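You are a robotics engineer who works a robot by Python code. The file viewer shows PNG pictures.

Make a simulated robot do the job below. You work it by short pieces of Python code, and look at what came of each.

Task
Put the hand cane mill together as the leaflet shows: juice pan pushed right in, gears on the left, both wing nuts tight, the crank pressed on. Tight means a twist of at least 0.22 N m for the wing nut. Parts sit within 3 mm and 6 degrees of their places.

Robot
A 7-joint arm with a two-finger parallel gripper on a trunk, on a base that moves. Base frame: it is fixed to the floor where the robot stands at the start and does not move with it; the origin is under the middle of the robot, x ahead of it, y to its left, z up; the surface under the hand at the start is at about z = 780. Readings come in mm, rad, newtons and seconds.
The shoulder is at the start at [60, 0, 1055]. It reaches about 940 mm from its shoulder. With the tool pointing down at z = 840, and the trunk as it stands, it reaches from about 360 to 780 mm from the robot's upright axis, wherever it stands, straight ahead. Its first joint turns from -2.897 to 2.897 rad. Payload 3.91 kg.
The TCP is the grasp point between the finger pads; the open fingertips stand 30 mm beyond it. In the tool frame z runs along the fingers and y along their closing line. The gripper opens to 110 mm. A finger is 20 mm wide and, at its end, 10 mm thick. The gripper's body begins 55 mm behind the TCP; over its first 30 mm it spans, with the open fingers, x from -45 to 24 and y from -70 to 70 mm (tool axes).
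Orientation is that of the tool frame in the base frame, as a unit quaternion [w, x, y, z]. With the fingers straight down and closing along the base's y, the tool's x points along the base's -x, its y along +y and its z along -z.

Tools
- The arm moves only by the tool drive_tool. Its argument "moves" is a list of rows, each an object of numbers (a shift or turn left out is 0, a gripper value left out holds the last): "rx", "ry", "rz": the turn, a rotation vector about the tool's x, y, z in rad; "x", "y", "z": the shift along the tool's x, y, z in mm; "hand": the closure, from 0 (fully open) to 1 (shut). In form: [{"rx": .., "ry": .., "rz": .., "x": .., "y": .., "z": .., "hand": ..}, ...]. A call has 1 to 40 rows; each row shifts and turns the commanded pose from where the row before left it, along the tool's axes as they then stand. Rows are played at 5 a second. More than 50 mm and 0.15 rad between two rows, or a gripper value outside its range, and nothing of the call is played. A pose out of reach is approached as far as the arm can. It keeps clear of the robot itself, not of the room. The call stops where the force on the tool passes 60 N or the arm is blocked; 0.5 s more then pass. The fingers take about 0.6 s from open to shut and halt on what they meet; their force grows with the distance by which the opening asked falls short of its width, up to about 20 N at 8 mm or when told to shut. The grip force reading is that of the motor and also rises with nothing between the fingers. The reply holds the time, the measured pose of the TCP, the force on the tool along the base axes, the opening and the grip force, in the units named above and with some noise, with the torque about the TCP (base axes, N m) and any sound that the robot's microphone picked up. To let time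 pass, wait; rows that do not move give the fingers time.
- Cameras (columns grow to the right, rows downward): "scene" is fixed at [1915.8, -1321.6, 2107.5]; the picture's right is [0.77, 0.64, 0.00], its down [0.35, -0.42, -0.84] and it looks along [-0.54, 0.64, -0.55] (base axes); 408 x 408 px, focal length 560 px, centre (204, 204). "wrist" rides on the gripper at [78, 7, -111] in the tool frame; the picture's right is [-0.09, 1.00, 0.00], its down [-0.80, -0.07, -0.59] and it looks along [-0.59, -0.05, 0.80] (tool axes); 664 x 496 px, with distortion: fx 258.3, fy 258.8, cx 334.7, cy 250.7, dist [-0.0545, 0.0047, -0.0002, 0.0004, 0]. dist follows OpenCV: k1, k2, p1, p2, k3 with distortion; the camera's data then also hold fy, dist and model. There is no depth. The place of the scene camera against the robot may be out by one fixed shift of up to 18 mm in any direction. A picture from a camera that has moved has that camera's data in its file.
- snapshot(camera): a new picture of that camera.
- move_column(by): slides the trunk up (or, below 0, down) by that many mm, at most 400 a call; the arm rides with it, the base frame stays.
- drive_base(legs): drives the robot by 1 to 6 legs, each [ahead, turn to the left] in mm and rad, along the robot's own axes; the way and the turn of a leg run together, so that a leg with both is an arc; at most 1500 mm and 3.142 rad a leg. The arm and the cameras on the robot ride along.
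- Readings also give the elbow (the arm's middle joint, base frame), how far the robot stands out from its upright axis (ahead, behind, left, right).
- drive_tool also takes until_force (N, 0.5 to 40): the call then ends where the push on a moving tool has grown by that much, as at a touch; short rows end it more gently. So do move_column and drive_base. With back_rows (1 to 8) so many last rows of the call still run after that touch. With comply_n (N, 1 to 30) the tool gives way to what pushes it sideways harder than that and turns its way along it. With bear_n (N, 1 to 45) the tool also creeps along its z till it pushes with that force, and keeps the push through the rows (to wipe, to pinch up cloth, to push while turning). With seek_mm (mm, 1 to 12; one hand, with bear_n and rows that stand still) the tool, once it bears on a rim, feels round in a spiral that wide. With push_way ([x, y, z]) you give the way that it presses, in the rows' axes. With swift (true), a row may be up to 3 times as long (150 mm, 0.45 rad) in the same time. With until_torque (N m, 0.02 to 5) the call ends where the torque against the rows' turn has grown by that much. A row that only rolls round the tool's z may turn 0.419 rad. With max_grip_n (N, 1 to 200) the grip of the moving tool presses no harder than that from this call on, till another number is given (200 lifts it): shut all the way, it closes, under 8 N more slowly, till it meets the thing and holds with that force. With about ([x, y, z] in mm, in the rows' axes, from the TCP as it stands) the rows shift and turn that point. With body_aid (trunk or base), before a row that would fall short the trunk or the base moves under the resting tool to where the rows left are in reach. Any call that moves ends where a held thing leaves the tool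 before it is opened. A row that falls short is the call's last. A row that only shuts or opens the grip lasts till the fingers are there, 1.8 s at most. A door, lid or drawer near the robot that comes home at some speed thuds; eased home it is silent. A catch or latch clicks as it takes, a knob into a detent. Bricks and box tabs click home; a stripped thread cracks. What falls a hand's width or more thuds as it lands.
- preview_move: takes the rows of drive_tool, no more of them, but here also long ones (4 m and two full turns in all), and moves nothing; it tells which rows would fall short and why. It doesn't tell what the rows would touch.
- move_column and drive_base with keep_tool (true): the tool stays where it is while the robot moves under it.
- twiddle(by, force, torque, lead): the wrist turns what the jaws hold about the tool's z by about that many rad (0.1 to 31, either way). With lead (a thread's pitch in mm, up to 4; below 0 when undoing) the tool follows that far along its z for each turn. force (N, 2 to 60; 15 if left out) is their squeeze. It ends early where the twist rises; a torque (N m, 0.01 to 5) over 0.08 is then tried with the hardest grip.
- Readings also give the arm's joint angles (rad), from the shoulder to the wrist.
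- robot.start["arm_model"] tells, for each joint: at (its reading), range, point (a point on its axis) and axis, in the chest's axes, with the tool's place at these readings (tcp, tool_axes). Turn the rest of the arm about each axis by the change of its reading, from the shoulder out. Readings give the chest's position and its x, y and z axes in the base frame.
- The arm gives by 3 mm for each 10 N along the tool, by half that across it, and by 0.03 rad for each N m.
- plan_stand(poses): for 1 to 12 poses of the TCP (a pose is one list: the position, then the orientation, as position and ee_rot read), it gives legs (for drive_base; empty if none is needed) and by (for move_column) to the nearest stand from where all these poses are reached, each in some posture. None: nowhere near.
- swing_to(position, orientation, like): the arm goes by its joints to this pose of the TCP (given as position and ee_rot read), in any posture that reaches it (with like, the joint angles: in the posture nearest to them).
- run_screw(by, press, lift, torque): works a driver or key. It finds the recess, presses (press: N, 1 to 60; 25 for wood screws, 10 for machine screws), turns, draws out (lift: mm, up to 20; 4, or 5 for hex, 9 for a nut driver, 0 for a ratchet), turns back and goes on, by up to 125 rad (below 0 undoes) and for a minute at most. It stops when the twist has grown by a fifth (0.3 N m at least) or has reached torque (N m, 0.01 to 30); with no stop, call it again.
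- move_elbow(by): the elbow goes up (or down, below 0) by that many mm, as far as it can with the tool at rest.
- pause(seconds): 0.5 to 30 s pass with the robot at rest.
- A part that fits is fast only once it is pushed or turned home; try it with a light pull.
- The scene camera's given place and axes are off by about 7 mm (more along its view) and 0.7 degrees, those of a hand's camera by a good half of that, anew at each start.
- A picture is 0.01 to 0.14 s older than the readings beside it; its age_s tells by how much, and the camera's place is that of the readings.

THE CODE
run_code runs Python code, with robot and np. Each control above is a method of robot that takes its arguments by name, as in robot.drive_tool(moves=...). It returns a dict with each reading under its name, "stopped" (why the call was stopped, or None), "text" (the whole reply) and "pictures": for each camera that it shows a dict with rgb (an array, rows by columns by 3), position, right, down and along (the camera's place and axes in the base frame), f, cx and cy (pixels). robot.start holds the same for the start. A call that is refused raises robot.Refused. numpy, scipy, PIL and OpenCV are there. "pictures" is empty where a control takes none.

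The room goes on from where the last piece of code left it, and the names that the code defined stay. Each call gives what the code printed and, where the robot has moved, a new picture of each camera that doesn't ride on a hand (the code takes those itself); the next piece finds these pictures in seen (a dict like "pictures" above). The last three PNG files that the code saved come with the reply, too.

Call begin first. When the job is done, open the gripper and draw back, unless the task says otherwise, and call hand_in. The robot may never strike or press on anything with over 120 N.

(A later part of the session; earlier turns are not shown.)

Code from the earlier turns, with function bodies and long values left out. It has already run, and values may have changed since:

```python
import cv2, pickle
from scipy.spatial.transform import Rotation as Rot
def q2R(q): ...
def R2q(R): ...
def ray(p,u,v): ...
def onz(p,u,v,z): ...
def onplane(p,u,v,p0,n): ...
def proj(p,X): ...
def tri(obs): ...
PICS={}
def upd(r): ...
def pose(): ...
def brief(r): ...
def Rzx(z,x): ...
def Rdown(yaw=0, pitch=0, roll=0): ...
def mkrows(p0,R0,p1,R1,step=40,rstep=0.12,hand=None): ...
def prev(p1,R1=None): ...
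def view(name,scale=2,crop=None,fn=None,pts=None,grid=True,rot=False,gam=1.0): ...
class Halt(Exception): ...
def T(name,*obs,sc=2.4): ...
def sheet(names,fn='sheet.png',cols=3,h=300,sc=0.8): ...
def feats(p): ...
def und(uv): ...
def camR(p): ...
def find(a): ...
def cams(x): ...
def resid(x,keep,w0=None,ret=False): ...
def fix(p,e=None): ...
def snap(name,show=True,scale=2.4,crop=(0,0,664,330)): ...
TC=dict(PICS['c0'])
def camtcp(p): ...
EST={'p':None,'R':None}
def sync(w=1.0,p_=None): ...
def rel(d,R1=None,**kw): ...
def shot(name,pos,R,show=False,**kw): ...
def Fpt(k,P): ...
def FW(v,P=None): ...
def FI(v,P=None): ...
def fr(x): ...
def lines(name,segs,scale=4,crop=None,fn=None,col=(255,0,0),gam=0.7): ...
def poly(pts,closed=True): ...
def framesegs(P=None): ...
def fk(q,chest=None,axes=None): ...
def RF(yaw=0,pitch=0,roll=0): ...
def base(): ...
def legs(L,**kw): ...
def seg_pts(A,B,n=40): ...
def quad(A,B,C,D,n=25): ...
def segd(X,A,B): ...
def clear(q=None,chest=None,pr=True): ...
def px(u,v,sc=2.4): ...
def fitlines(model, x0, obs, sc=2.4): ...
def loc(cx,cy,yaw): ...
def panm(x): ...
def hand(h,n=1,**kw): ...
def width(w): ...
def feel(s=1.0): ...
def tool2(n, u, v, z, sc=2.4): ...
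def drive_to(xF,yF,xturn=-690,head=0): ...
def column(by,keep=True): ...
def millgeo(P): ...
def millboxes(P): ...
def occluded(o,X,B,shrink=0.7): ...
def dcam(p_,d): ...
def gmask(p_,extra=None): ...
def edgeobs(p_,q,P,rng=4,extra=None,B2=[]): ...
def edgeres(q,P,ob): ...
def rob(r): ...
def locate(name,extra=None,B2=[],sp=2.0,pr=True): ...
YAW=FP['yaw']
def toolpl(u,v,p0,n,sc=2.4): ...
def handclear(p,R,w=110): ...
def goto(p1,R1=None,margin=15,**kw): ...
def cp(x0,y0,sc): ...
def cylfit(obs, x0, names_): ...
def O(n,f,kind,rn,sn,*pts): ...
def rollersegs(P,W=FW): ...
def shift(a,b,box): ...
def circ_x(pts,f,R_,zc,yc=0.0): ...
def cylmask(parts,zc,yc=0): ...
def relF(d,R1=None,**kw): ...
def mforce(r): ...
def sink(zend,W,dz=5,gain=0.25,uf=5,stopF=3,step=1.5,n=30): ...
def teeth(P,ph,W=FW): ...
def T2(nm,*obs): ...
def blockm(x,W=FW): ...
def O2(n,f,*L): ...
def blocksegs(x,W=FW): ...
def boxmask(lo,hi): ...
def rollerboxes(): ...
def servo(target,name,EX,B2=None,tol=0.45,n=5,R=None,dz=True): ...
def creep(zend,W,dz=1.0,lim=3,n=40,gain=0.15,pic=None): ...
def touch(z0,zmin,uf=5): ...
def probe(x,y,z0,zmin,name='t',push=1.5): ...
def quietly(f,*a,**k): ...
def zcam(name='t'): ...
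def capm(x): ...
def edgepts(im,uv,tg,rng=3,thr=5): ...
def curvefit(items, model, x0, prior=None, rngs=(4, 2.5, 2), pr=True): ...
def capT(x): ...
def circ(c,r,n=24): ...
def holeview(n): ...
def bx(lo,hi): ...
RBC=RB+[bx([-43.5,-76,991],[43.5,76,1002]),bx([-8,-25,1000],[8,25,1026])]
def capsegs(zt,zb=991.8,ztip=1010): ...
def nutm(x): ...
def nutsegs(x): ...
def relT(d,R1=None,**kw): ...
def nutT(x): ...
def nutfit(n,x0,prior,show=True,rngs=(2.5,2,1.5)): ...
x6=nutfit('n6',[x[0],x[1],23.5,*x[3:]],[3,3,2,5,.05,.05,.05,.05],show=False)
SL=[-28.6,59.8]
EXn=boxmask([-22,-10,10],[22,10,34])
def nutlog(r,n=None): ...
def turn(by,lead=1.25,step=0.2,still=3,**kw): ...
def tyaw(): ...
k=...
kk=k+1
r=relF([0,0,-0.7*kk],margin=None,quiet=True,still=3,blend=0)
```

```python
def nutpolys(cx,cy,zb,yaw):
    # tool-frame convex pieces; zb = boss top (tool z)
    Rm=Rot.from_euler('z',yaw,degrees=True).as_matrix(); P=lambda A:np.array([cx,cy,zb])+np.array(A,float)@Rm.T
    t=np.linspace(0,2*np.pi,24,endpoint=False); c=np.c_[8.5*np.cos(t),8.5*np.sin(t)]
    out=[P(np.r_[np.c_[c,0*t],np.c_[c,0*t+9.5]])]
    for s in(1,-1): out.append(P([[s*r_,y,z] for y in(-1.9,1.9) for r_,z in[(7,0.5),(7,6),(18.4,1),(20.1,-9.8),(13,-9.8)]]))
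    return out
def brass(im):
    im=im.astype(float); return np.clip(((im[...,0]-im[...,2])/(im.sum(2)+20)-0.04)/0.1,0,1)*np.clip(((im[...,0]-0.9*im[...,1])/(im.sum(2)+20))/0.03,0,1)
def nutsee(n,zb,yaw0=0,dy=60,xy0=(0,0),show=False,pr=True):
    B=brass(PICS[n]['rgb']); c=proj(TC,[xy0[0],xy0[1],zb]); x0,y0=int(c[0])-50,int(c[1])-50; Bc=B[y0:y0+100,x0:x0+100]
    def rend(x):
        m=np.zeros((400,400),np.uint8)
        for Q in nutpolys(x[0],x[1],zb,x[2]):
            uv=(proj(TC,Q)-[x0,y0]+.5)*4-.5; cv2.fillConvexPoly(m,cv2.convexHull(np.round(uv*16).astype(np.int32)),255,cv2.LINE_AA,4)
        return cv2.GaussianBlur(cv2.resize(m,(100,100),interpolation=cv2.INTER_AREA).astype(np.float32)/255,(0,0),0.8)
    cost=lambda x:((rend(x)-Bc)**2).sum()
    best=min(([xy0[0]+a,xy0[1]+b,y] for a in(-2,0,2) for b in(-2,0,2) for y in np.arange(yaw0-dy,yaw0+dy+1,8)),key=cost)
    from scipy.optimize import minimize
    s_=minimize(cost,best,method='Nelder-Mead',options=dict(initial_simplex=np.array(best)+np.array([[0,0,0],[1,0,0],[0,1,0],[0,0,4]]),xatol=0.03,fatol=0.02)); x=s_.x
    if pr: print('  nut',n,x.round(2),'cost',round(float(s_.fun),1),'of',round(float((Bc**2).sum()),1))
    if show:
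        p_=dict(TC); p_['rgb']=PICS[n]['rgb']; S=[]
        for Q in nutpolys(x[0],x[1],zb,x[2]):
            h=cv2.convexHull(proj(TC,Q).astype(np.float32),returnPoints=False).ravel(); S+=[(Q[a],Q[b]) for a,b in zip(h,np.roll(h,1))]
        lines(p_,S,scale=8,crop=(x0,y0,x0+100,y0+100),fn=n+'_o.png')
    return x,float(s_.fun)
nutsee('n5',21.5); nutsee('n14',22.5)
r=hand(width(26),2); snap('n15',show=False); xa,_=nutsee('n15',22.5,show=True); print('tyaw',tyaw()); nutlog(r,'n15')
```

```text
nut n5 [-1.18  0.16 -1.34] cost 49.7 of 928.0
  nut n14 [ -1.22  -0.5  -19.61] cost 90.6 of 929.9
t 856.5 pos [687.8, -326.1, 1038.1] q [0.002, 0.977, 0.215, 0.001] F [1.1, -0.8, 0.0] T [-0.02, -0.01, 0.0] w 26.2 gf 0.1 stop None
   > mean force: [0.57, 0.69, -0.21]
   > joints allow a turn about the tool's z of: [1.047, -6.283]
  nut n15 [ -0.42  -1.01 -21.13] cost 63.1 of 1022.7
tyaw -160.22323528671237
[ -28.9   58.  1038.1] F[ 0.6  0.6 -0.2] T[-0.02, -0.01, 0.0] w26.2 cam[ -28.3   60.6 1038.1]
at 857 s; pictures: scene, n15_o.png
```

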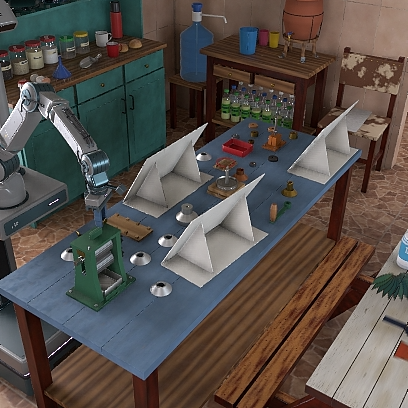

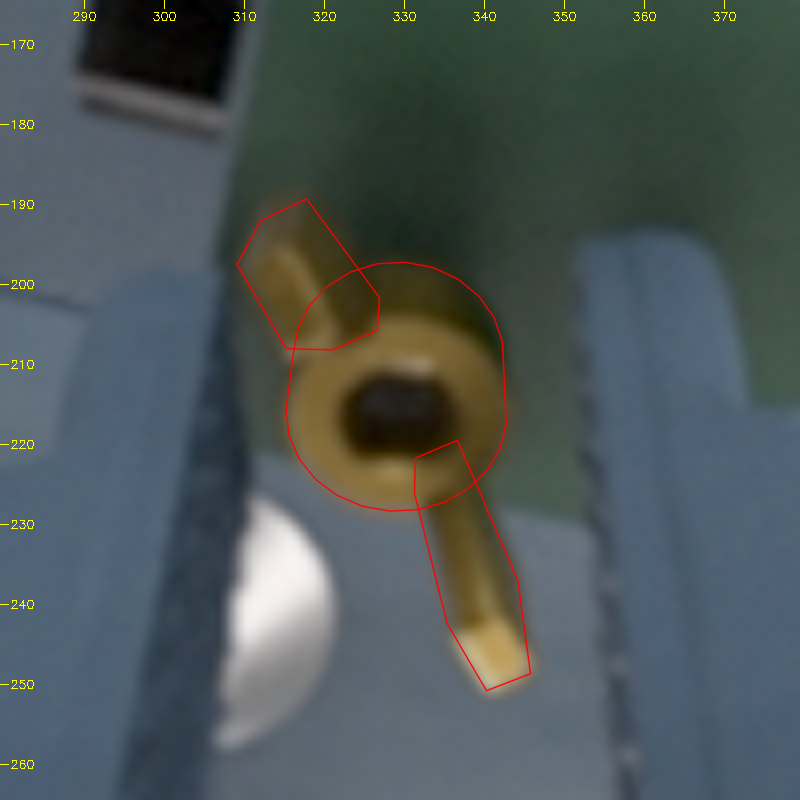

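```python
NS=dict(c=SL,z=1038.0,yaw=-139.1,turned=139.1,lead=1.25)
def regrip(psi=None,show=False):
    c=NS['c']; z=NS['z']
    if psi is None:
        psi=(NS['yaw']+20)%180-20
    if FI(EST['p'])[2]<z+20:
        relF([0,0,z+25-FI(EST['p'])[2]],step=12,margin=None,quiet=True,blend=0)
    d=np.radians(tyaw()-psi)
    if abs(d)>0.01: turn(d,lead=0,step=0.4,still=1)
    goto(FW([c[0]+NS.get('dx',0),c[1]+NS.get('dy',0),z+25]),RF(psi,0),margin=None,quiet=True,still=2,blend=0)
    snap('r1',show=False); x,cst=nutsee('r1',23+25,dy=48,pr=False)
    if abs(x[2])>25 or np.abs(x[:2]).max()>3.5 or cst>300: nutsee('r1',48,show=True); raise Halt('nut not as expected')
    psi-=x[2]
    r=goto(FW([c[0]+NS.get('dx',0),c[1]+NS.get('dy',0),z]),RF(psi,0),step=5,margin=None,quiet=True,still=2,blend=0,until_force=4)
    snap('r2',show=False); x,cst=nutsee('r2',23,dy=16,show=show); t,_=locate('r2',EXn,RBC,pr=False); print('  cam',FI(t).round(1),'read',FI(r['position']).round(1),'psi',round(psi,1))
    e=np.array([x[0]+0.5,x[1],0])
    if np.linalg.norm(e)>0.5: relT(np.clip(e,-1.5,1.5),margin=None,quiet=True,blend=0)
    r=upd(robot.drive_tool(moves=[dict(hand=1.0)]+[dict(x=0.)]*3)); print('  gripped',end=' '); nutlog(r)
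    NS['yaw']=psi-x[2]
    return r
def release():
    r=upd(robot.drive_tool(moves=[dict(hand=width(26))]+[dict(x=0.)]*2)); snap('r4',show=False)
    x,_=nutsee('r4',23,dy=48); y=tyaw()-x[2]; d=(NS['yaw']-y)%360; d=d-360 if d>330 else d; NS['turned']+=d; NS['yaw']=y
    t,_=locate('r4',EXn,RBC,pr=False); print('  released: nut turned',round(d,1),'total',round(NS['turned']),'cam',FI(t).round(1))
def stroke(to=-90,ut=0.12,parts=2):
    by=np.radians(tyaw()-to); z0=FI(EST['p'])[2]
    for k in range(parts):
        r=turn(by/parts,lead=NS['lead'],until_torque=ut); print('  turn',round(tyaw()),end=' '); nutlog(r)
        if r['stopped']: break
    NS['z']=FI(EST['p'])[2]
    return r
sync(); print(FI(EST['p']))
regrip(show=True); r=stroke(); snap('r3',show=False); nutsee('r3',23,show=True)
```

```text
[ -28.886   57.982 1038.1  ]
  nut r2 [ 1.09 -1.62  0.19] cost 57.4 of 1028.5
  cam [ -27.6   62.4 1037.3] read [ -26.8   61.7 1035.4] psi 42.0
  gripped [ -28.4   58.7 1036.3] F[-1.   0.6 -0.3] T[0.03, 0.03, -0.03] w16.1
  turn -24 [ -28.6   58.4 1036.1] F[-0.6 -0.7  0.3] T[-0.02, 0.03, 0.01] w16.1
  turn -90 [ -28.7   58.1 1035.9] F[-0.4 -0.5 -0.1] T[0.0, -0.03, -0.03] w16.1
  nut r3 [-1.81 -0.45 -0.41] cost 248.5 of 1068.8
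at 868 s; pictures: scene, r2_o.png, r3_o.png
```

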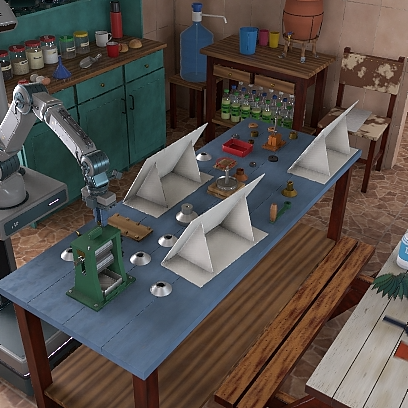

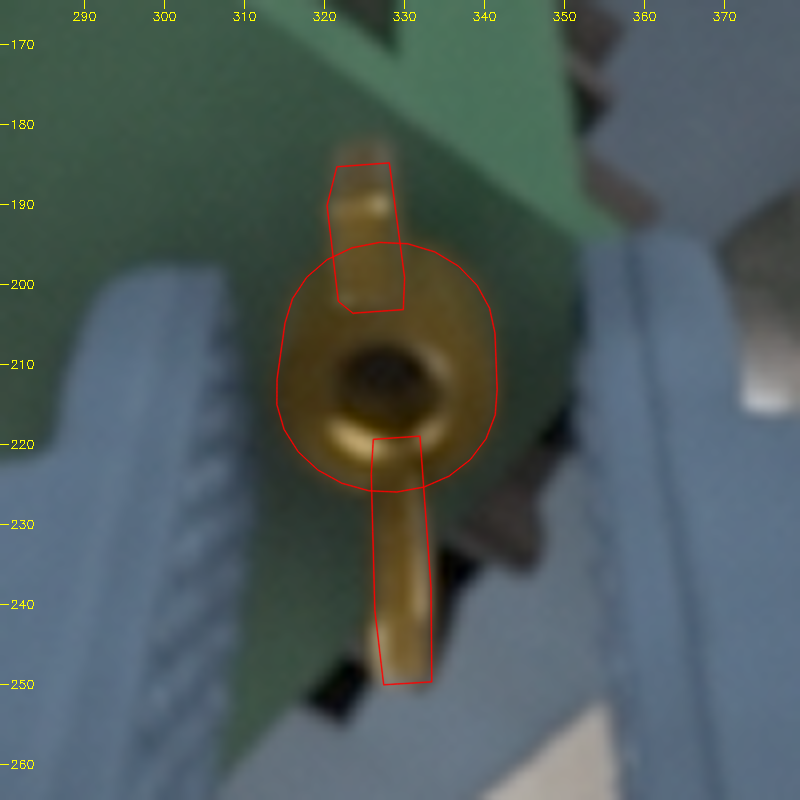

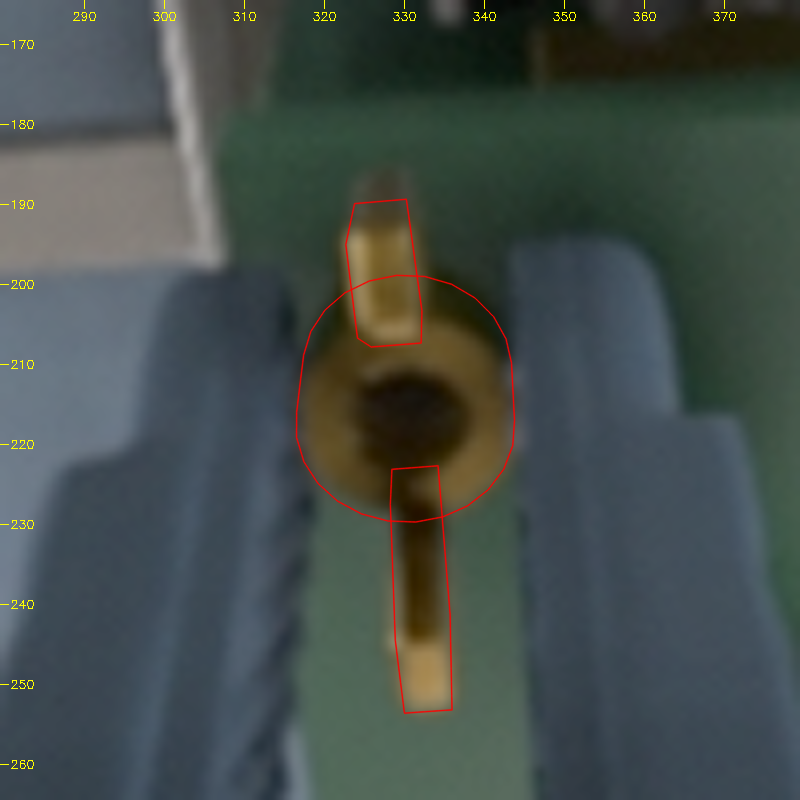

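```python
e=FI(EST['p']); NS['dx'],NS['dy']=e[0]-SL[0],e[1]-SL[1]; NS['z']+=0.6; print(NS)
def runnut(n):
    for k in range(n):
        print('stroke',k); release(); regrip(); e=FI(EST['p']); NS['dx'],NS['dy']=e[0]-NS['c'][0],e[1]-NS['c'][1]
        r=stroke()
        if r['stopped']: break
    return r
r=runnut(3); snap('r3',show=False); nutsee('r3',23,show=True)
```

```text
{'c': [-28.6, 59.8], 'z': np.float64(1038.1426087581403), 'yaw': np.float64(41.786530751137924), 'turned': 139.1, 'lead': 1.25, 'dx': np.float64(-0.11201418349735448), 'dy': np.float64(-2.1183608811284884)}
stroke 0
  nut r4 [-1.34 -0.3   0.05] cost 237.6 of 1103.9
  released: nut turned 131.8 total 271 cam [ -29.    59.8 1036.3]
  nut r2 [-1.52 -0.56  0.1 ] cost 42.0 of 939.3
  cam [ -28.3   59.2 1037.7] read [ -28.5   58.8 1036.6] psi 90.0
  gripped [ -28.4   60.2 1035.6] F[-2.1 -0.2  0.3] T[0.0, 0.05, 0.01] w15.8
  turn 0 [ -28.    59.7 1035.4] F[ 0.9 -2.5 -0.1] T[-0.02, -0.06, 0.03] w15.8
  turn -90 [ -27.3   58.3 1035.9] F[-1.3 -3.6  0.2] T[-0.07, 0.02, 0.02] w15.8
stroke 1
  nut r4 [-2.89 -0.59 -0.71] cost 271.8 of 1109.4
  released: nut turned 179.2 total 450 cam [ -28.8   61.7 1036.8]
  nut r2 [ 0.43 -0.58  0.27] cost 42.1 of 939.5
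  cam [ -28.6   60.4 1037.7] read [ -29.5   60.  1035.8] psi 91.2
  gripped [ -28.4   58.8 1036.1] F[-1.1 -0.2 -0.1] T[0.0, 0.02, 0.0] w16.2
  turn 1 [ -28.2   58.6 1035.8] F[-0.9 -0.1  0.2] T[0.0, 0.0, 0.0] w16.2
  turn -90 [ -28.3   58.4 1035.7] F[-4.  -1.6  0. ] T[0.01, 0.04, 0.03] w16.2
stroke 2
  nut r4 [-1.82 -0.37 -0.82] cost 278.0 of 1128.7
  released: nut turned 179.8 total 630 cam [ -28.9   59.9 1034.4]
  nut r2 [-1.63  1.36  0.52] cost 42.7 of 909.2
  cam [ -26.5   58.4 1037.5] read [ -26.1   57.8 1036.8] psi 91.3
  gripped [ -28.    59.6 1037.3] F[ 1.1 -0.3  0.2] T[0.03, -0.02, 0.02] w16.1
  turn 0 [ -28.2   60.5 1036.5] F[ 3.6 -0.5 -0.2] T[-0.06, -0.08, 0.02] w16.1
  turn -90 [ -28.7   60.2 1036.6] F[ 0.4 -0.9  0.2] T[-0.02, -0.02, -0.02] w15.0
  nut r3 [ -1.63  -0.5  -20.26] cost 286.9 of 1103.9
at 909 s; pictures: scene, r3_o.png
```

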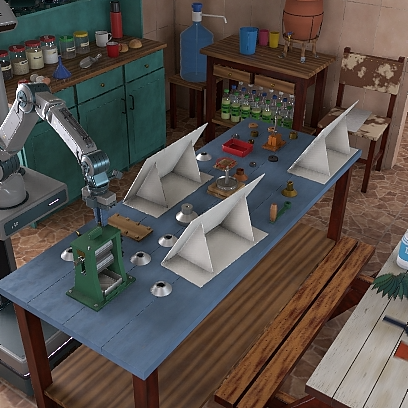

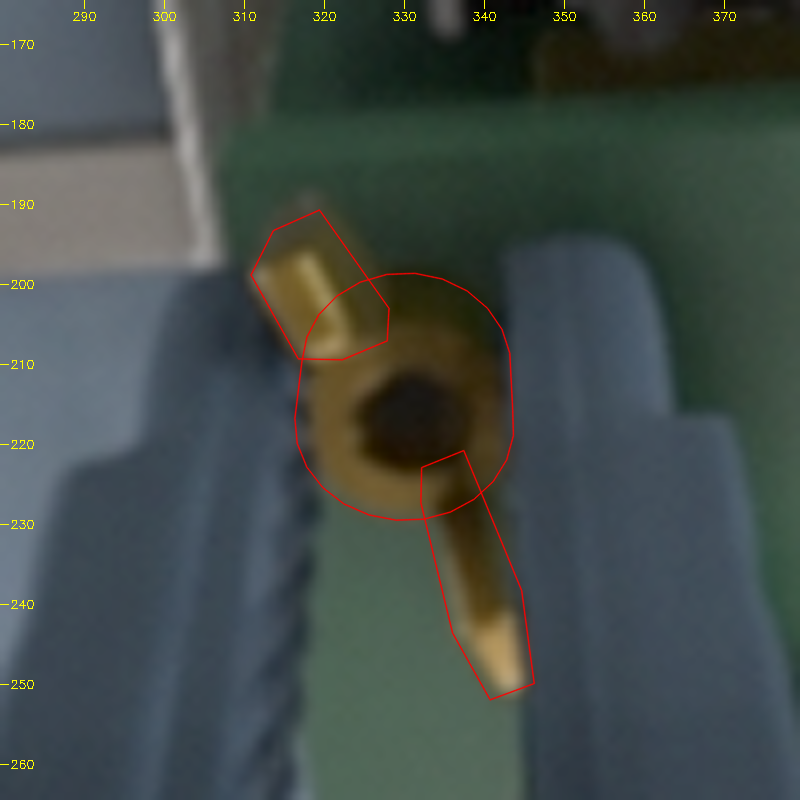

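```python
print(NS)
r=runnut(3); snap('r3',show=False); nutsee('r3',23,show=True); print(NS)
```

```text
{'c': [-28.6, 59.8], 'z': np.float64(1036.2593770124317), 'yaw': np.float64(90.76656279502494), 'turned': np.float64(629.8503543919376), 'lead': 1.25, 'dx': np.float64(-0.327580441408589), 'dy': np.float64(-0.9146393345430752)}
stroke 0
  nut r4 [ -1.79   0.51 -20.84] cost 250.0 of 1175.4
  released: nut turned 160.0 total 790 cam [ -29.7   61.4 1036.8]
  nut r2 [0.64 0.26 0.17] cost 168.5 of 1049.8
  cam [ -28.6   60.3 1036.1] read [ -28.8   60.3 1037.5] psi 112.0
  gripped [ -29.6   59.2 1037.1] F[1.5 0.4 0.2] T[0.03, -0.03, 0.01] w16.2
  turn 11 [ -29.    59.6 1037.1] F[2.5 1.2 0. ] T[0.0, -0.04, 0.01] w16.2
  turn -90 [ -29.5   59.2 1036.8] F[-0.3  0.7  0. ] T[0.06, -0.02, -0.07] w16.2
stroke 1
  nut r4 [ 0.08 -0.2  -1.75] cost 225.5 of 1064.9
  released: nut turned 199.8 total 990 cam [ -28.7   59.9 1036.3]
  nut r2 [-0.67 -0.67  0.27] cost 52.5 of 902.5
  cam [ -28.4   58.2 1037.4] read [ -30.1   58.9 1037.3] psi 92.3
  gripped [ -29.4   58.7 1037.6] F[-0.7  0.1  0.4] T[-0.01, 0.01, 0.02] w16.1
  turn 1 [ -29.    59.  1036.8] F[-2.  -1.6 -0. ] T[-0.02, 0.07, 0.01] w16.1
  turn -90 [ -29.    57.4 1036.5] F[-0.9 -0.8  0. ] T[0.01, 0.05, -0.04] w15.2
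stroke 2
  nut r4 [  0.79  -0.17 -20.31] cost 281.0 of 1110.1
  released: nut turned 162.0 total 1152 cam [ -28.9   59.6 1037.2]
  nut r2 [ 1.19  0.15 -0.31] cost 206.5 of 1040.7
  cam [ -28.6   59.9 1036.5] read [ -30.1   59.5 1037.1] psi 111.5
  gripped [ -27.7   57.8 1035.9] F[0.9 0.3 0. ] T[0.06, 0.0, 0.01] w15.9
  turn 11 [ -29.3   59.1 1036.5] F[-3.7  3.6 -0.1] T[0.06, 0.09, 0.0] w15.9
  turn -90 [ -28.4   58.1 1036.2] F[-2.4  2.4 -0.1] T[0.06, 0.04, 0.02] w15.0
  nut r3 [  1.55  -0.57 -21.1 ] cost 346.5 of 995.8
{'c': [-28.6, 59.8], 'z': np.float64(1034.2267316009907), 'yaw': np.float64(111.78856112335639), 'turned': np.float64(1151.6920427489724), 'lead': 1.25, 'dx': np.float64(0.9253797193956359), 'dy': np.float64(-3.3332492634268434)}
at 949 s; pictures: scene, r3_o.png
```

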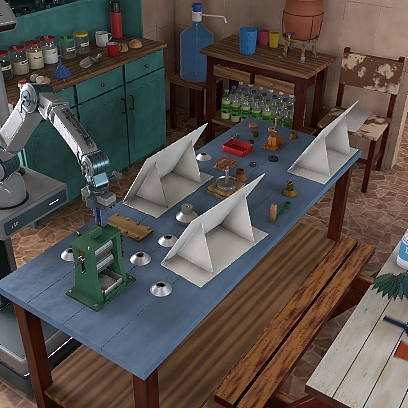

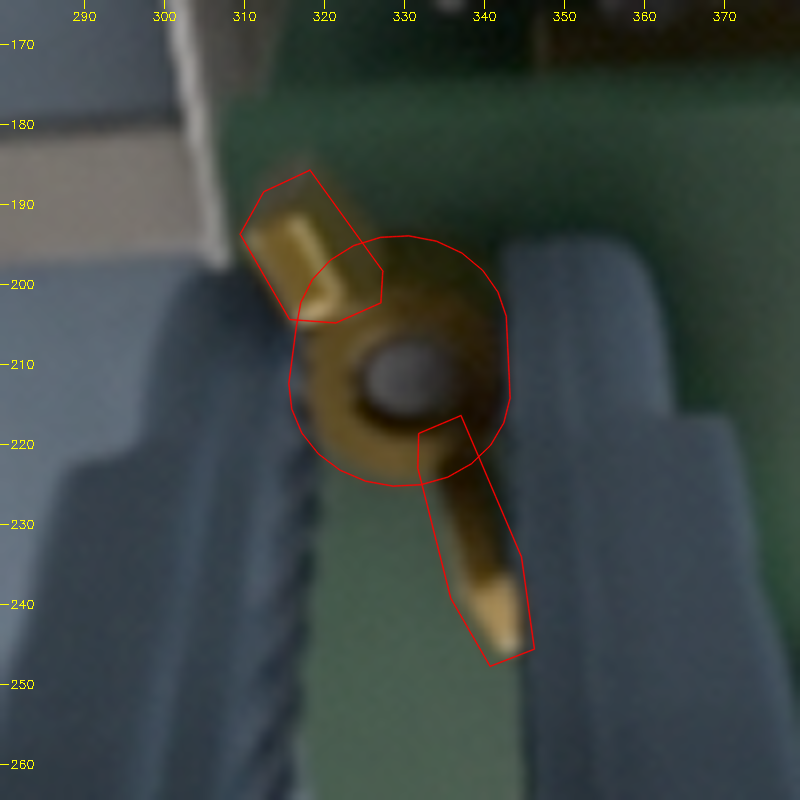

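```python
release(); print(NS)
def feelcap(psi):
    c=NS['c']
    relF([0,0,25],step=12,margin=None,quiet=True,blend=0)
    turn(np.radians(tyaw()-psi),lead=0,step=0.4,still=2); sync()
    goto(FW([c[0],c[1],1061]),RF(psi,0),margin=None,quiet=True,still=1,blend=0)
    goto(FW([c[0],c[1],1037]),RF(psi,0),step=5,margin=None,quiet=True,still=2,blend=0,until_force=4)
    snap('r2',show=False); t,_=locate('r2',EXn,RBC); e=np.r_[c,0]-FI(t); e[2]=0
    relF(e,margin=None,quiet=True,blend=0,still=1)
    for k in range(10):
        r=relF([0,0,-0.9],margin=None,quiet=True,still=3,blend=0); F=nutlog(r,'r2')
        if F[2]>1.5: break
    return F
psi=(NS['yaw']+20)%180-20; print(psi)
F=feelcap(psi); nutsee('r2',21.5,show=True); x=nutfit('r2',[-0.5,0,21.5,0,*x6[4:]],[3,3,.01,5,.05,.05,.05,.05],show=False)
```

```text
nut r4 [  1.98  -0.9  -21.79] cost 269.1 of 1104.0
  released: nut turned 179.9 total 1332 cam [ -28.5   58.3 1035.7]
{'c': [-28.6, 59.8], 'z': np.float64(1034.2267316009907), 'yaw': np.float64(-68.14511094903446), 'turned': np.float64(1331.6257148213633), 'lead': 1.25, 'dx': np.float64(0.9253797193956359), 'dy': np.float64(-3.3332492634268434)}
111.85488905096554
r2 n 0 med|r| nan d [0. 0. 0.] [0. 0. 0.] sd [2. 2. 2.] TCP(mill) [ -29.2    58.88 1037.65] read [ -28.41   58.84 1036.6 ]
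[ -27.3   60.2 1036.1] F[-0.3 -0.   0.1] T[-0.02, 0.02, -0.02] w26.2 cam[ -26.7   59.6 1036.6]
[ -27.9   60.4 1035.2] F[ 0.3  0.2 -0.1] T[0.0, -0.01, -0.02] w26.2 cam[ -27.    61.3 1034.8]
[ -27.9   60.4 1035.2] F[-0.3  0.1 -0.2] T[0.02, -0.01, 0.0] w26.2 cam[ -27.    61.3 1034.8]
[ -26.5   60.  1034.3] F[0.1 0.1 0.1] T[-0.01, -0.02, 0.01] w26.2 cam[ -26.8   60.1 1034.2]
[ -27.7   60.1 1032.2] F[-0.1 -0.   0.2] T[0.01, -0.03, 0.01] w26.2 cam[ -25.2   61.3 1031.9]
[ -28.    59.8 1032.7] F[0.2 0.1 0.4] T[-0.01, 0.0, -0.02] w26.2 cam[ -27.9   59.6 1031.2]
[ -28.    59.8 1032.6] F[ 0.3 -0.1  2.9] T[-0.01, 0.05, 0.02] w26.1 cam[ -27.9   59.7 1031.1]
  nut r2 [-0.82  1.1  -1.2 ] cost 183.2 of 1054.0
fit [-0.79  1.13 21.5  -0.8   8.6   9.73 20.23  3.73] med 0.3 n 53
at 962 s; pictures: scene, r2_o.png
```

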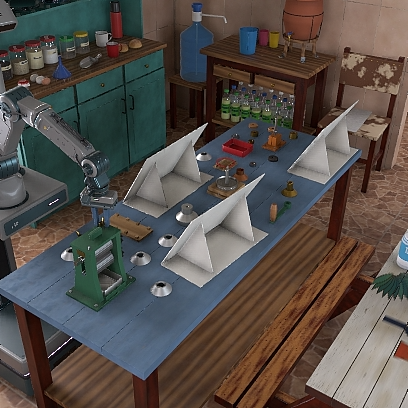

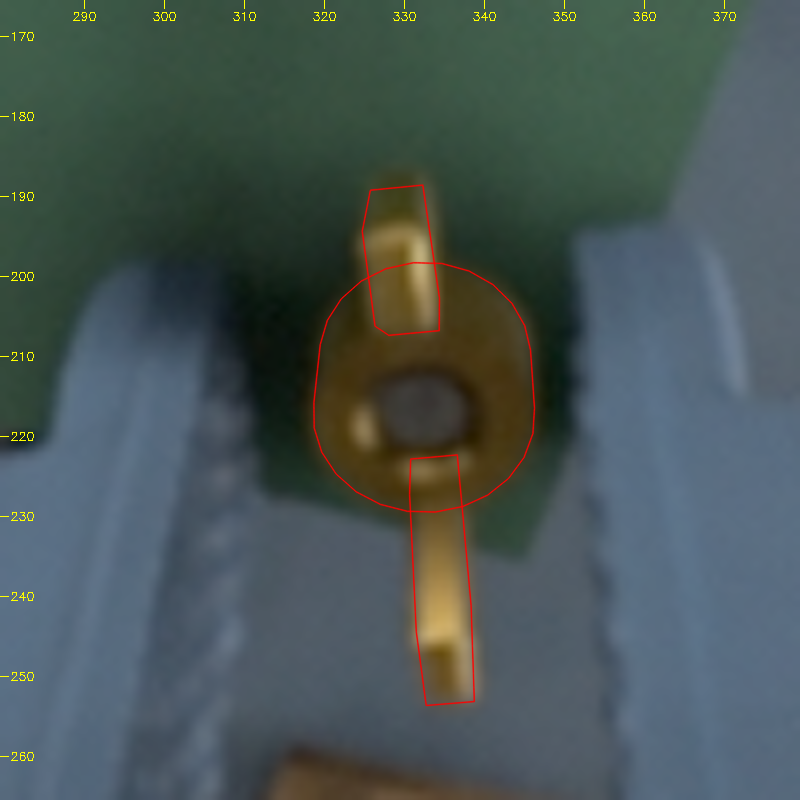

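```python
r=relT([-0.4,1.0,-2.6],margin=None,quiet=True,blend=0,still=2); nutlog(r)
r=upd(robot.drive_tool(moves=[dict(hand=1.0)]+[dict(x=0.)]*3)); nutlog(r)
def meanT(n=4):
    T_=[];
    for i in range(n):
        r=upd(robot.pause(seconds=0.5)); T_.append(r['wrist_torque'][2])
    return float(np.mean(T_)),r
print('T0',meanT()[0])
for k in range(5):
    r=turn(0.8,step=0.08,until_torque=0.12); print(round(tyaw(),1),end=' '); F=nutlog(r)
    if r['stopped'] or r['wrist_torque'][2]>0.1: break
snap('r3',show=False); nutsee('r3',23,show=True); print(meanT()[0])
```

```text
[ -27.5   60.3 1034.3] F[0.2 0.1 0.4] T[0.02, 0.0, 0.03] w25.9
[ -28.8   60.1 1033. ] F[-2.  -0.8 -0.1] T[0.01, 0.02, -0.04] w16.1
T0 -0.015000000000000001
66.0 [ -27.8   60.1 1032.8] F[-0.2  0.2  0.2] T[0.0, -0.01, -0.03] w16.1
20.4 [ -27.3   59.6 1032.6] F[ 1.3 -1.8  0.2] T[0.0, -0.03, 0.04] w16.1
-25.6 [ -28.7   59.2 1033.8] F[-0.1 -0.9  0.5] T[0.0, 0.0, 0.0] w14.9
t 976.3 pos [687.5, -324.6, 1033.8] q [0.001, 0.325, 0.946, 0.0] F [0.0, -0.4, 1.1] T [-0.01, -0.02, -0.05] w 14.9 gf 20.3 stop stopped in row 5: the torque grew by the amount asked; the commanded pose is now the measured one
   > joints allow a turn about the tool's z of: [2.967, -4.363]
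   > stopped in row 5: the torque grew by the amount asked; the commanded pose is now the measured one
-43.0 [ -29.1   59.5 1033.8] F[-0.  -0.4  1.1] T[-0.01, -0.02, -0.05] w14.9
  nut r3 [ -1.51  -0.63 -20.4 ] cost 354.4 of 919.7
-0.035
at 978 s; pictures: scene, r3_o.png
```

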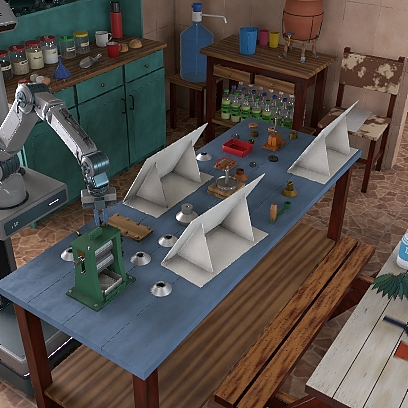

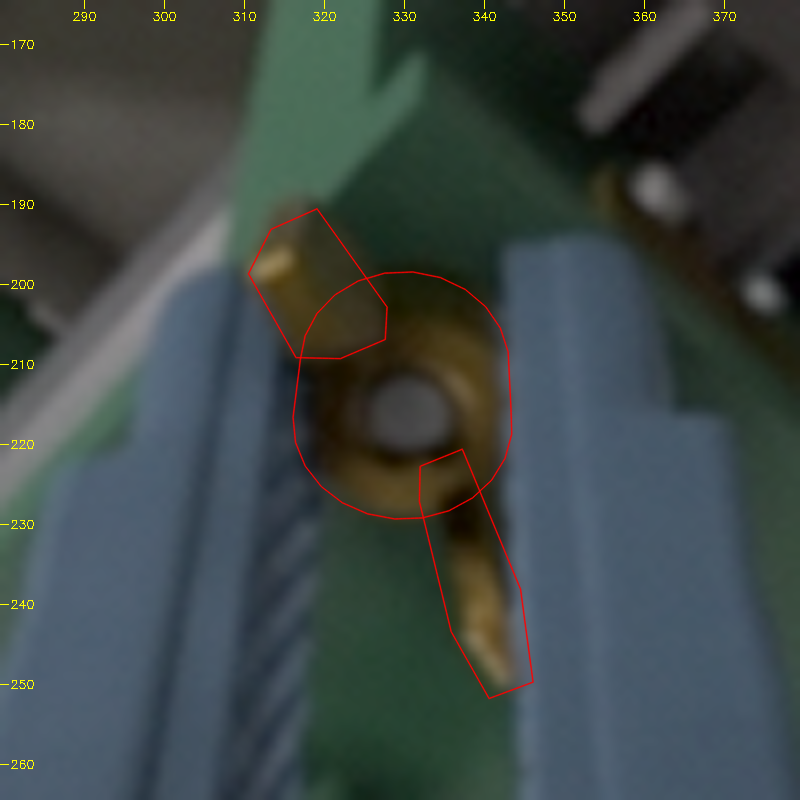

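```python
def tq(n=3):
    T_=[upd(robot.drive_tool(moves=[dict(x=0.)]))['wrist_torque'][2] for i in range(n)]
    return float(np.mean(T_))
def tighten(goal,d=0.035,n=14):
    for k in range(n):
        r=turn(d,step=0.04,still=2); T_=np.mean([r['wrist_torque'][2],tq(2)*1.0,]); snap('r3',show=False); x,_=nutsee('r3',23,yaw0=-20,dy=24,pr=False)
        print(round(tyaw(),1),'nut',round(tyaw()-x[2],1),'T',round(T_,3),'F',mforce(r).round(1),'w',r['grip_width'],'gf',r['gripper_force'])
        if abs(T_)>=goal or r['stopped']: break
    return T_
tighten(0.2)
```

```text
-44.7 nut -23.7 T 0.088 F [-0.3 -0.4  0.1] w 14.9 gf 20.3
-46.6 nut -25.5 T 0.068 F [-0.  -0.2  0.2] w 14.9 gf 19.4
-48.8 nut -27.5 T 0.118 F [-0.7 -0.7  0.6] w 14.9 gf 19.6
-50.7 nut -29.2 T 0.06 F [-0.3 -0.3 -0.1] w 14.9 gf 19.8
-52.7 nut -30.8 T 0.092 F [-0.6 -0.9 -0.1] w 14.9 gf 19.8
-54.8 nut -32.8 T 0.128 F [-0.7 -0.8 -0.3] w 14.9 gf 19.5
-56.7 nut -34.5 T 0.088 F [ 1.4 -2.2 -0. ] w 14.9 gf 19.9
-58.8 nut -35.9 T 0.108 F [-1.8 -2.2  0.5] w 14.9 gf 20.0
-60.6 nut -37.7 T 0.09 F [-0.4 -0.7  0.2] w 14.9 gf 19.7
-62.8 nut -39.3 T 0.125 F [-0.3 -0.5 -0.1] w 15.0 gf 20.1
-64.5 nut -41.5 T 0.092 F [-0.7 -0.8 -0. ] w 15.0 gf 19.3
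-66.7 nut -43.5 T 0.115 F [-0.2 -0.5  0.5] w 15.0 gf 20.2
-68.5 nut -44.7 T 0.12 F [-0.1  0.3  0.3] w 15.0 gf 20.4
-70.8 nut -47.0 T 0.148 F [-0.4 -0.1 -0.2] w 15.0 gf 19.7
at 997 s; pictures: scene
```

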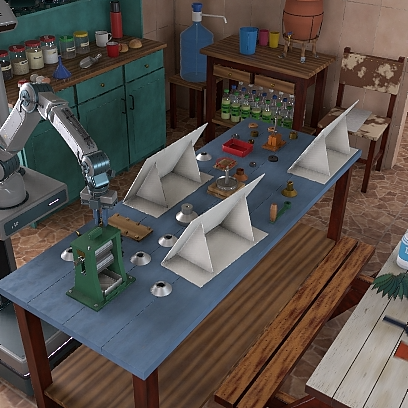

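```python
tighten(0.30,d=0.1,n=12)
nutsee('r3',23,yaw0=-20,dy=24,show=True)
```

```text
-76.4 nut -51.3 T 0.11 F [-0.8 -0.6 -0.1] w 15.7 gf 20.2
-82.4 nut -56.2 T 0.12 F [-0.6 -0.5  0.2] w 15.7 gf 19.8
-88.1 nut -61.3 T 0.143 F [-0.2 -0.5  0.2] w 15.8 gf 19.9
-93.7 nut -66.8 T 0.128 F [-0.3 -0.2  0.4] w 15.8 gf 20.1
-99.2 nut -71.3 T 0.145 F [-0.9 -0.4 -0.2] w 15.9 gf 19.5
-105.0 nut -76.9 T 0.173 F [-1.2 -0.7 -0.1] w 16.0 gf 19.7
-111.1 nut -83.0 T 0.188 F [-0.7 -0.9  0.2] w 16.0 gf 20.3
-116.5 nut -88.4 T 0.2 F [ 0.5 -2.8  0. ] w 16.0 gf 19.9
-122.4 nut -93.7 T 0.232 F [-0.2 -1.  -0. ] w 15.7 gf 19.3
-128.2 nut -99.7 T 0.25 F [ 0.5 -2.2 -2.8] w 15.7 gf 19.7
-133.6 nut -104.7 T 0.265 F [ 0.1 -2.8 -2.6] w 15.7 gf 19.2
-139.2 nut -110.2 T 0.295 F [-1.  -1.7  0.3] w 16.2 gf 19.7
  nut r3 [ -0.88  -0.27 -29.04] cost 236.4 of 832.5
at 1018 s; pictures: scene, r3_o.png
```

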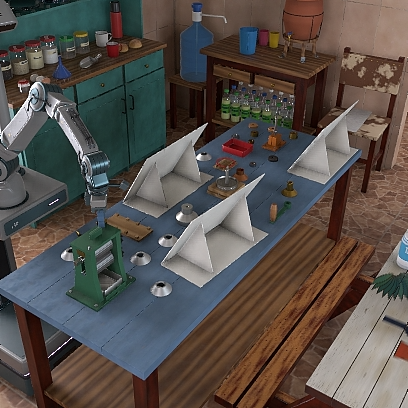

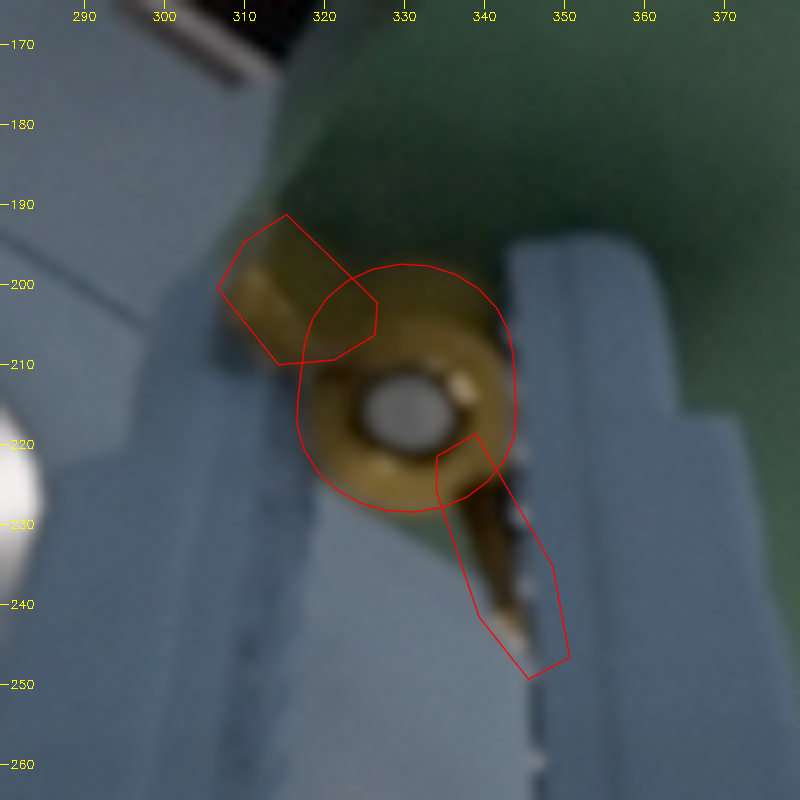

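```python
T_=tighten(0.34,d=0.08,n=2)
print('hold',tq(6))
turn(-0.04,lead=0,still=2); print('unloaded',tq(4))
r=hand(width(30),2); snap('r4',show=False); x,_=nutsee('r4',23,yaw0=-28,dy=24,show=True); NUTL=tyaw()-x[2]; print('nut yaw',NUTL,'bias',tq(6))
relF([0,0,35],step=12,margin=None,quiet=True,blend=0)
turn(np.radians(tyaw()),lead=0,step=0.4,still=2); sync(); clear()
```

```text
-144.1 nut -114.9 T 0.322 F [-1.  -0.9 -2.8] w 16.2 gf 19.7
-148.3 nut -118.7 T 0.328 F [-1.7 -0.7 -3. ] w 16.2 gf 19.7
hold 0.22166666666666665
unloaded 0.06
t 1025.9 pos [688.3, -324.4, 1033.9] q [0.001, 0.944, 0.33, 0.0] F [-0.4, 0.3, 0.1] T [0.03, 0.0, 0.02] w 29.3 gf 0.0 stop None
   > mean force: [-0.22, -0.19, -0.28]
   > joints allow a turn about the tool's z of: [1.222, -6.283]
  nut r4 [ -1.14  -0.27 -30.46] cost 142.3 of 981.4
nut yaw -116.0526090834399 bias 0.0016666666666666668
clear {'mill': ('body', 125)} elbow F [-366.  101. 1371.] q [-0.11  0.48 -0.23  1.48  0.11  1.18 -0.14]
at 1031 s; pictures: scene, r4_o.png
```

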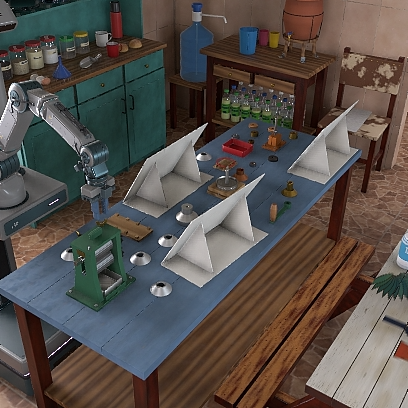

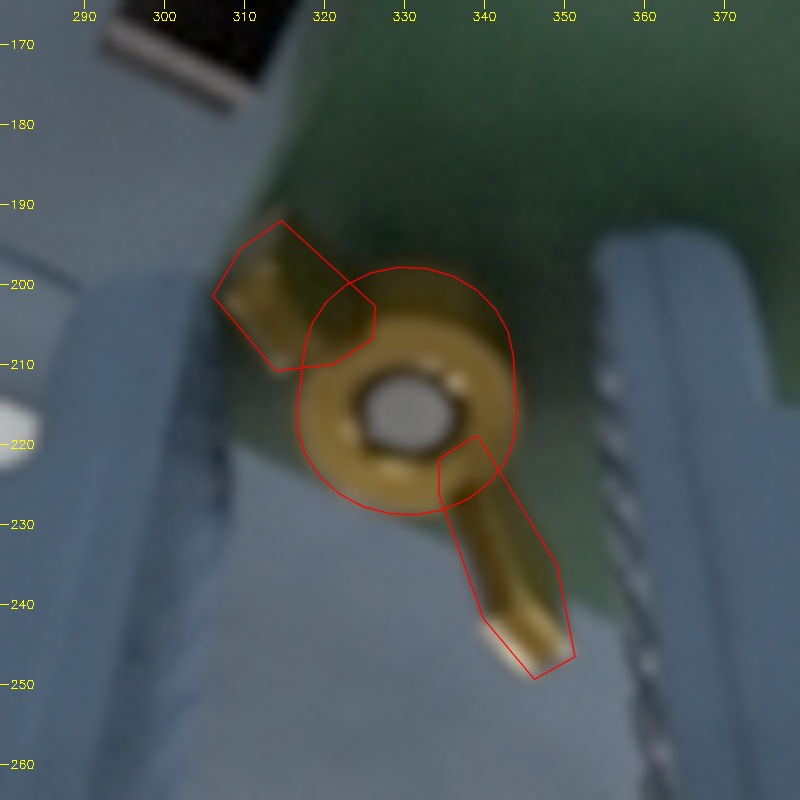

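```python
goto(FW([-120,150,1085]),RF(0,0),step=30,quiet=True)
legs([[-60,0]])
goto(FW([-275,168,1050]),RF(0,0),step=30,quiet=True); clear()
r=upd(robot.move_elbow(by=40.)); sync(); clear()
prev(FW([-275,168,812]),RF(0,0))
goto(FW([-275,168,860]),RF(0,0),step=30,still=3,hand=width(30)); clear()
snap('m1',show=False); x,_=nutsee('m1',860-810.4+21.5,dy=88,show=True); view('m1',scale=2)
```

```text
t 1033.3 pos [527.1, -246.1, 1084.8] q [-0.001, -0.041, 0.999, 0.002] F [0.3, -0.1, 0.9] T [0.05, 0.01, -0.02] w 29.3 gf 0.0 stop None
base [21.4, -356.5, 0.092] chest [21.0, -357.5, 1051.2] F [-695.864   85.34 ] head 0.1993073810155801
clear {} elbow F [-576.  105. 1427.] q [-0.36  0.07 -0.15  2.13  0.02  0.95  0.21]
clear {} elbow F [-576.  105. 1427.] q [-0.36  0.07 -0.15  2.12  0.02  0.95  0.21]
every row is in reach
t 1037.0 pos [435.1, -238.4, 858.6] q [0.001, -0.044, 0.999, -0.003] F [-0.4, 0.4, 0.1] T [0.03, 0.01, -0.01] w 29.3 gf 0.0 stop None
   > mean force: [-0.21, 0.14, -0.36]
   > joints allow a turn about the tool's z of: [3.84, -4.363]
clear {'leaf1': ('body2', 193), 'mill': ('body2', 179)} elbow F [-440.  146. 1373.] q [-0.3   0.47 -0.1   2.29  0.1   0.39  0.12]
  nut m1 [-2.47  0.7   9.92] cost 24.6 of 596.8
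at 1037 s; pictures: scene, m1_o.png, m1.png
```

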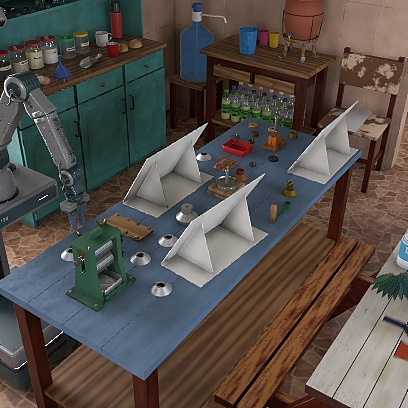

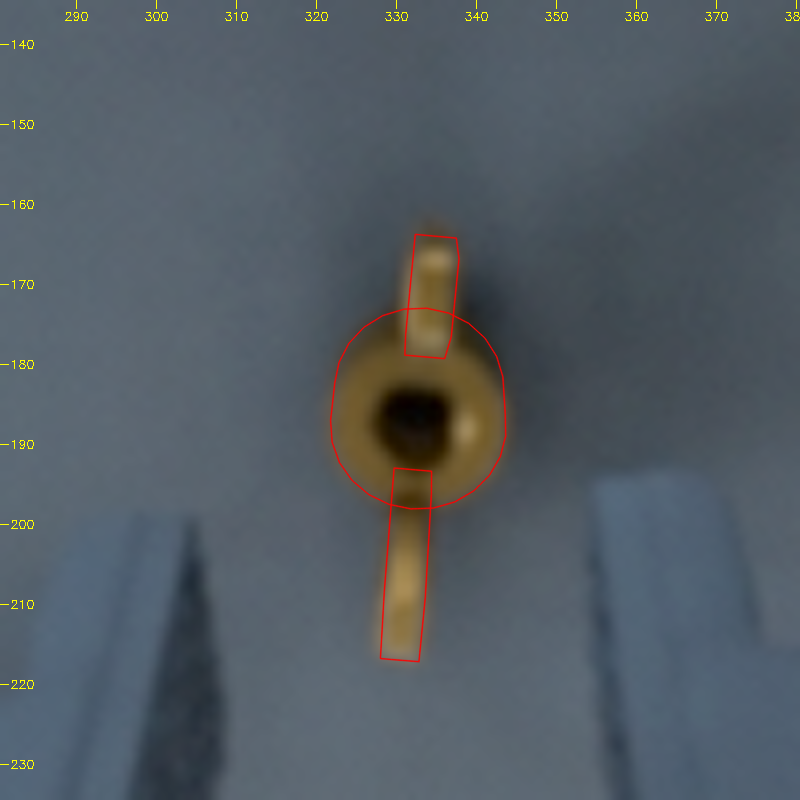

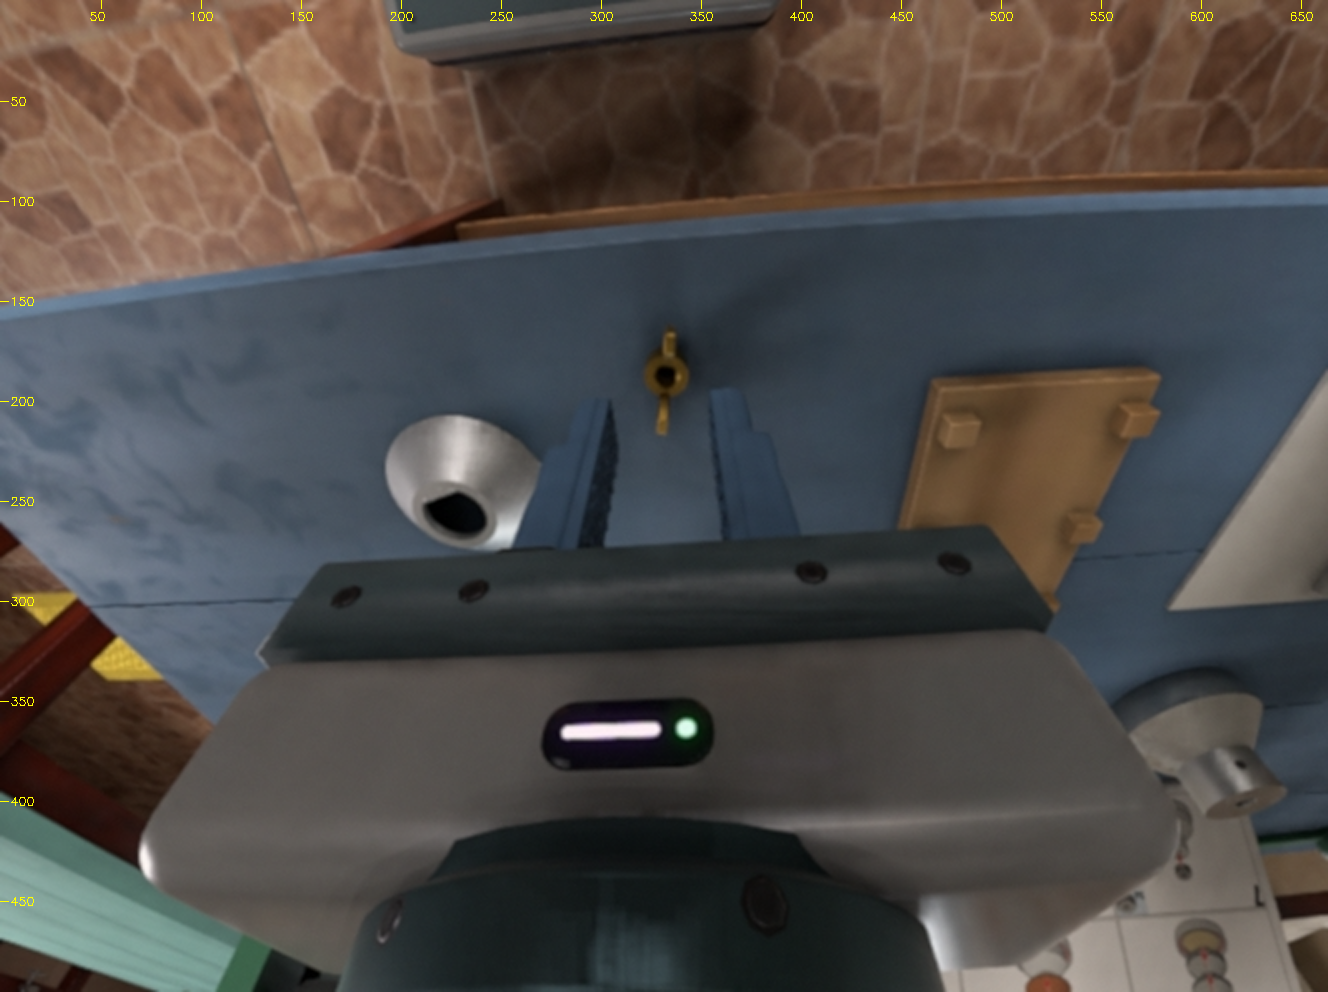

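```python
pn=EST['p']+EST['R']@np.array([x[0]+0.5,x[1],0]); Rn=RF(-9.9-22,0)
goto(np.r_[pn[:2],840],Rn,step=15,quiet=True,still=2,blend=0)
snap('m2',show=False); x,_=nutsee('m2',840-810.4+21.5,yaw0=-22,dy=24)
relT([x[0]+0.5,x[1],0],margin=None,quiet=True,blend=0)
relF([0,0,-25],step=8,margin=None,quiet=True,still=2,blend=0,until_force=4)
for k in range(12):
    r=relF([0,0,-1],margin=None,quiet=True,still=3,blend=0); F=mforce(r); print(FI(r['position']).round(1),F.round(1))
    if F[2]>1.5: break
snap('m3',show=False); x,_=nutsee('m3',21.5,yaw0=-22,dy=24); xm=nutfit('m3',[x[0]+0.5,x[1],21.5,x[2],*x6[4:]],[3,3,.01,5,.05,.05,.05,.05])
```

```text
nut m2 [ -0.99   0.52 -22.29] cost 35.6 of 736.8
[-272.1  169.3  813.8] [0.2 0.3 0.4]
[-271.5  167.4  812.9] [-0.   0.7  0.1]
[-270.4  167.2  811.9] [-0.2 -0.2  0.4]
[-270.4  167.2  811.9] [-0.  -0.1 -0.4]
[-269.7  168.4  810.9] [ 0.2 -0.5  0.1]
[-269.8  168.2  810.9] [1.4 0.3 2.9]
  nut m3 [ -0.23  -0.39 -22.25] cost 49.8 of 1016.7
fit [  0.1   -0.18  21.5  -22.76   8.59   9.73  20.24   3.73] med 0.23 n 57
at 1046 s; pictures: scene, m3_o.png
```

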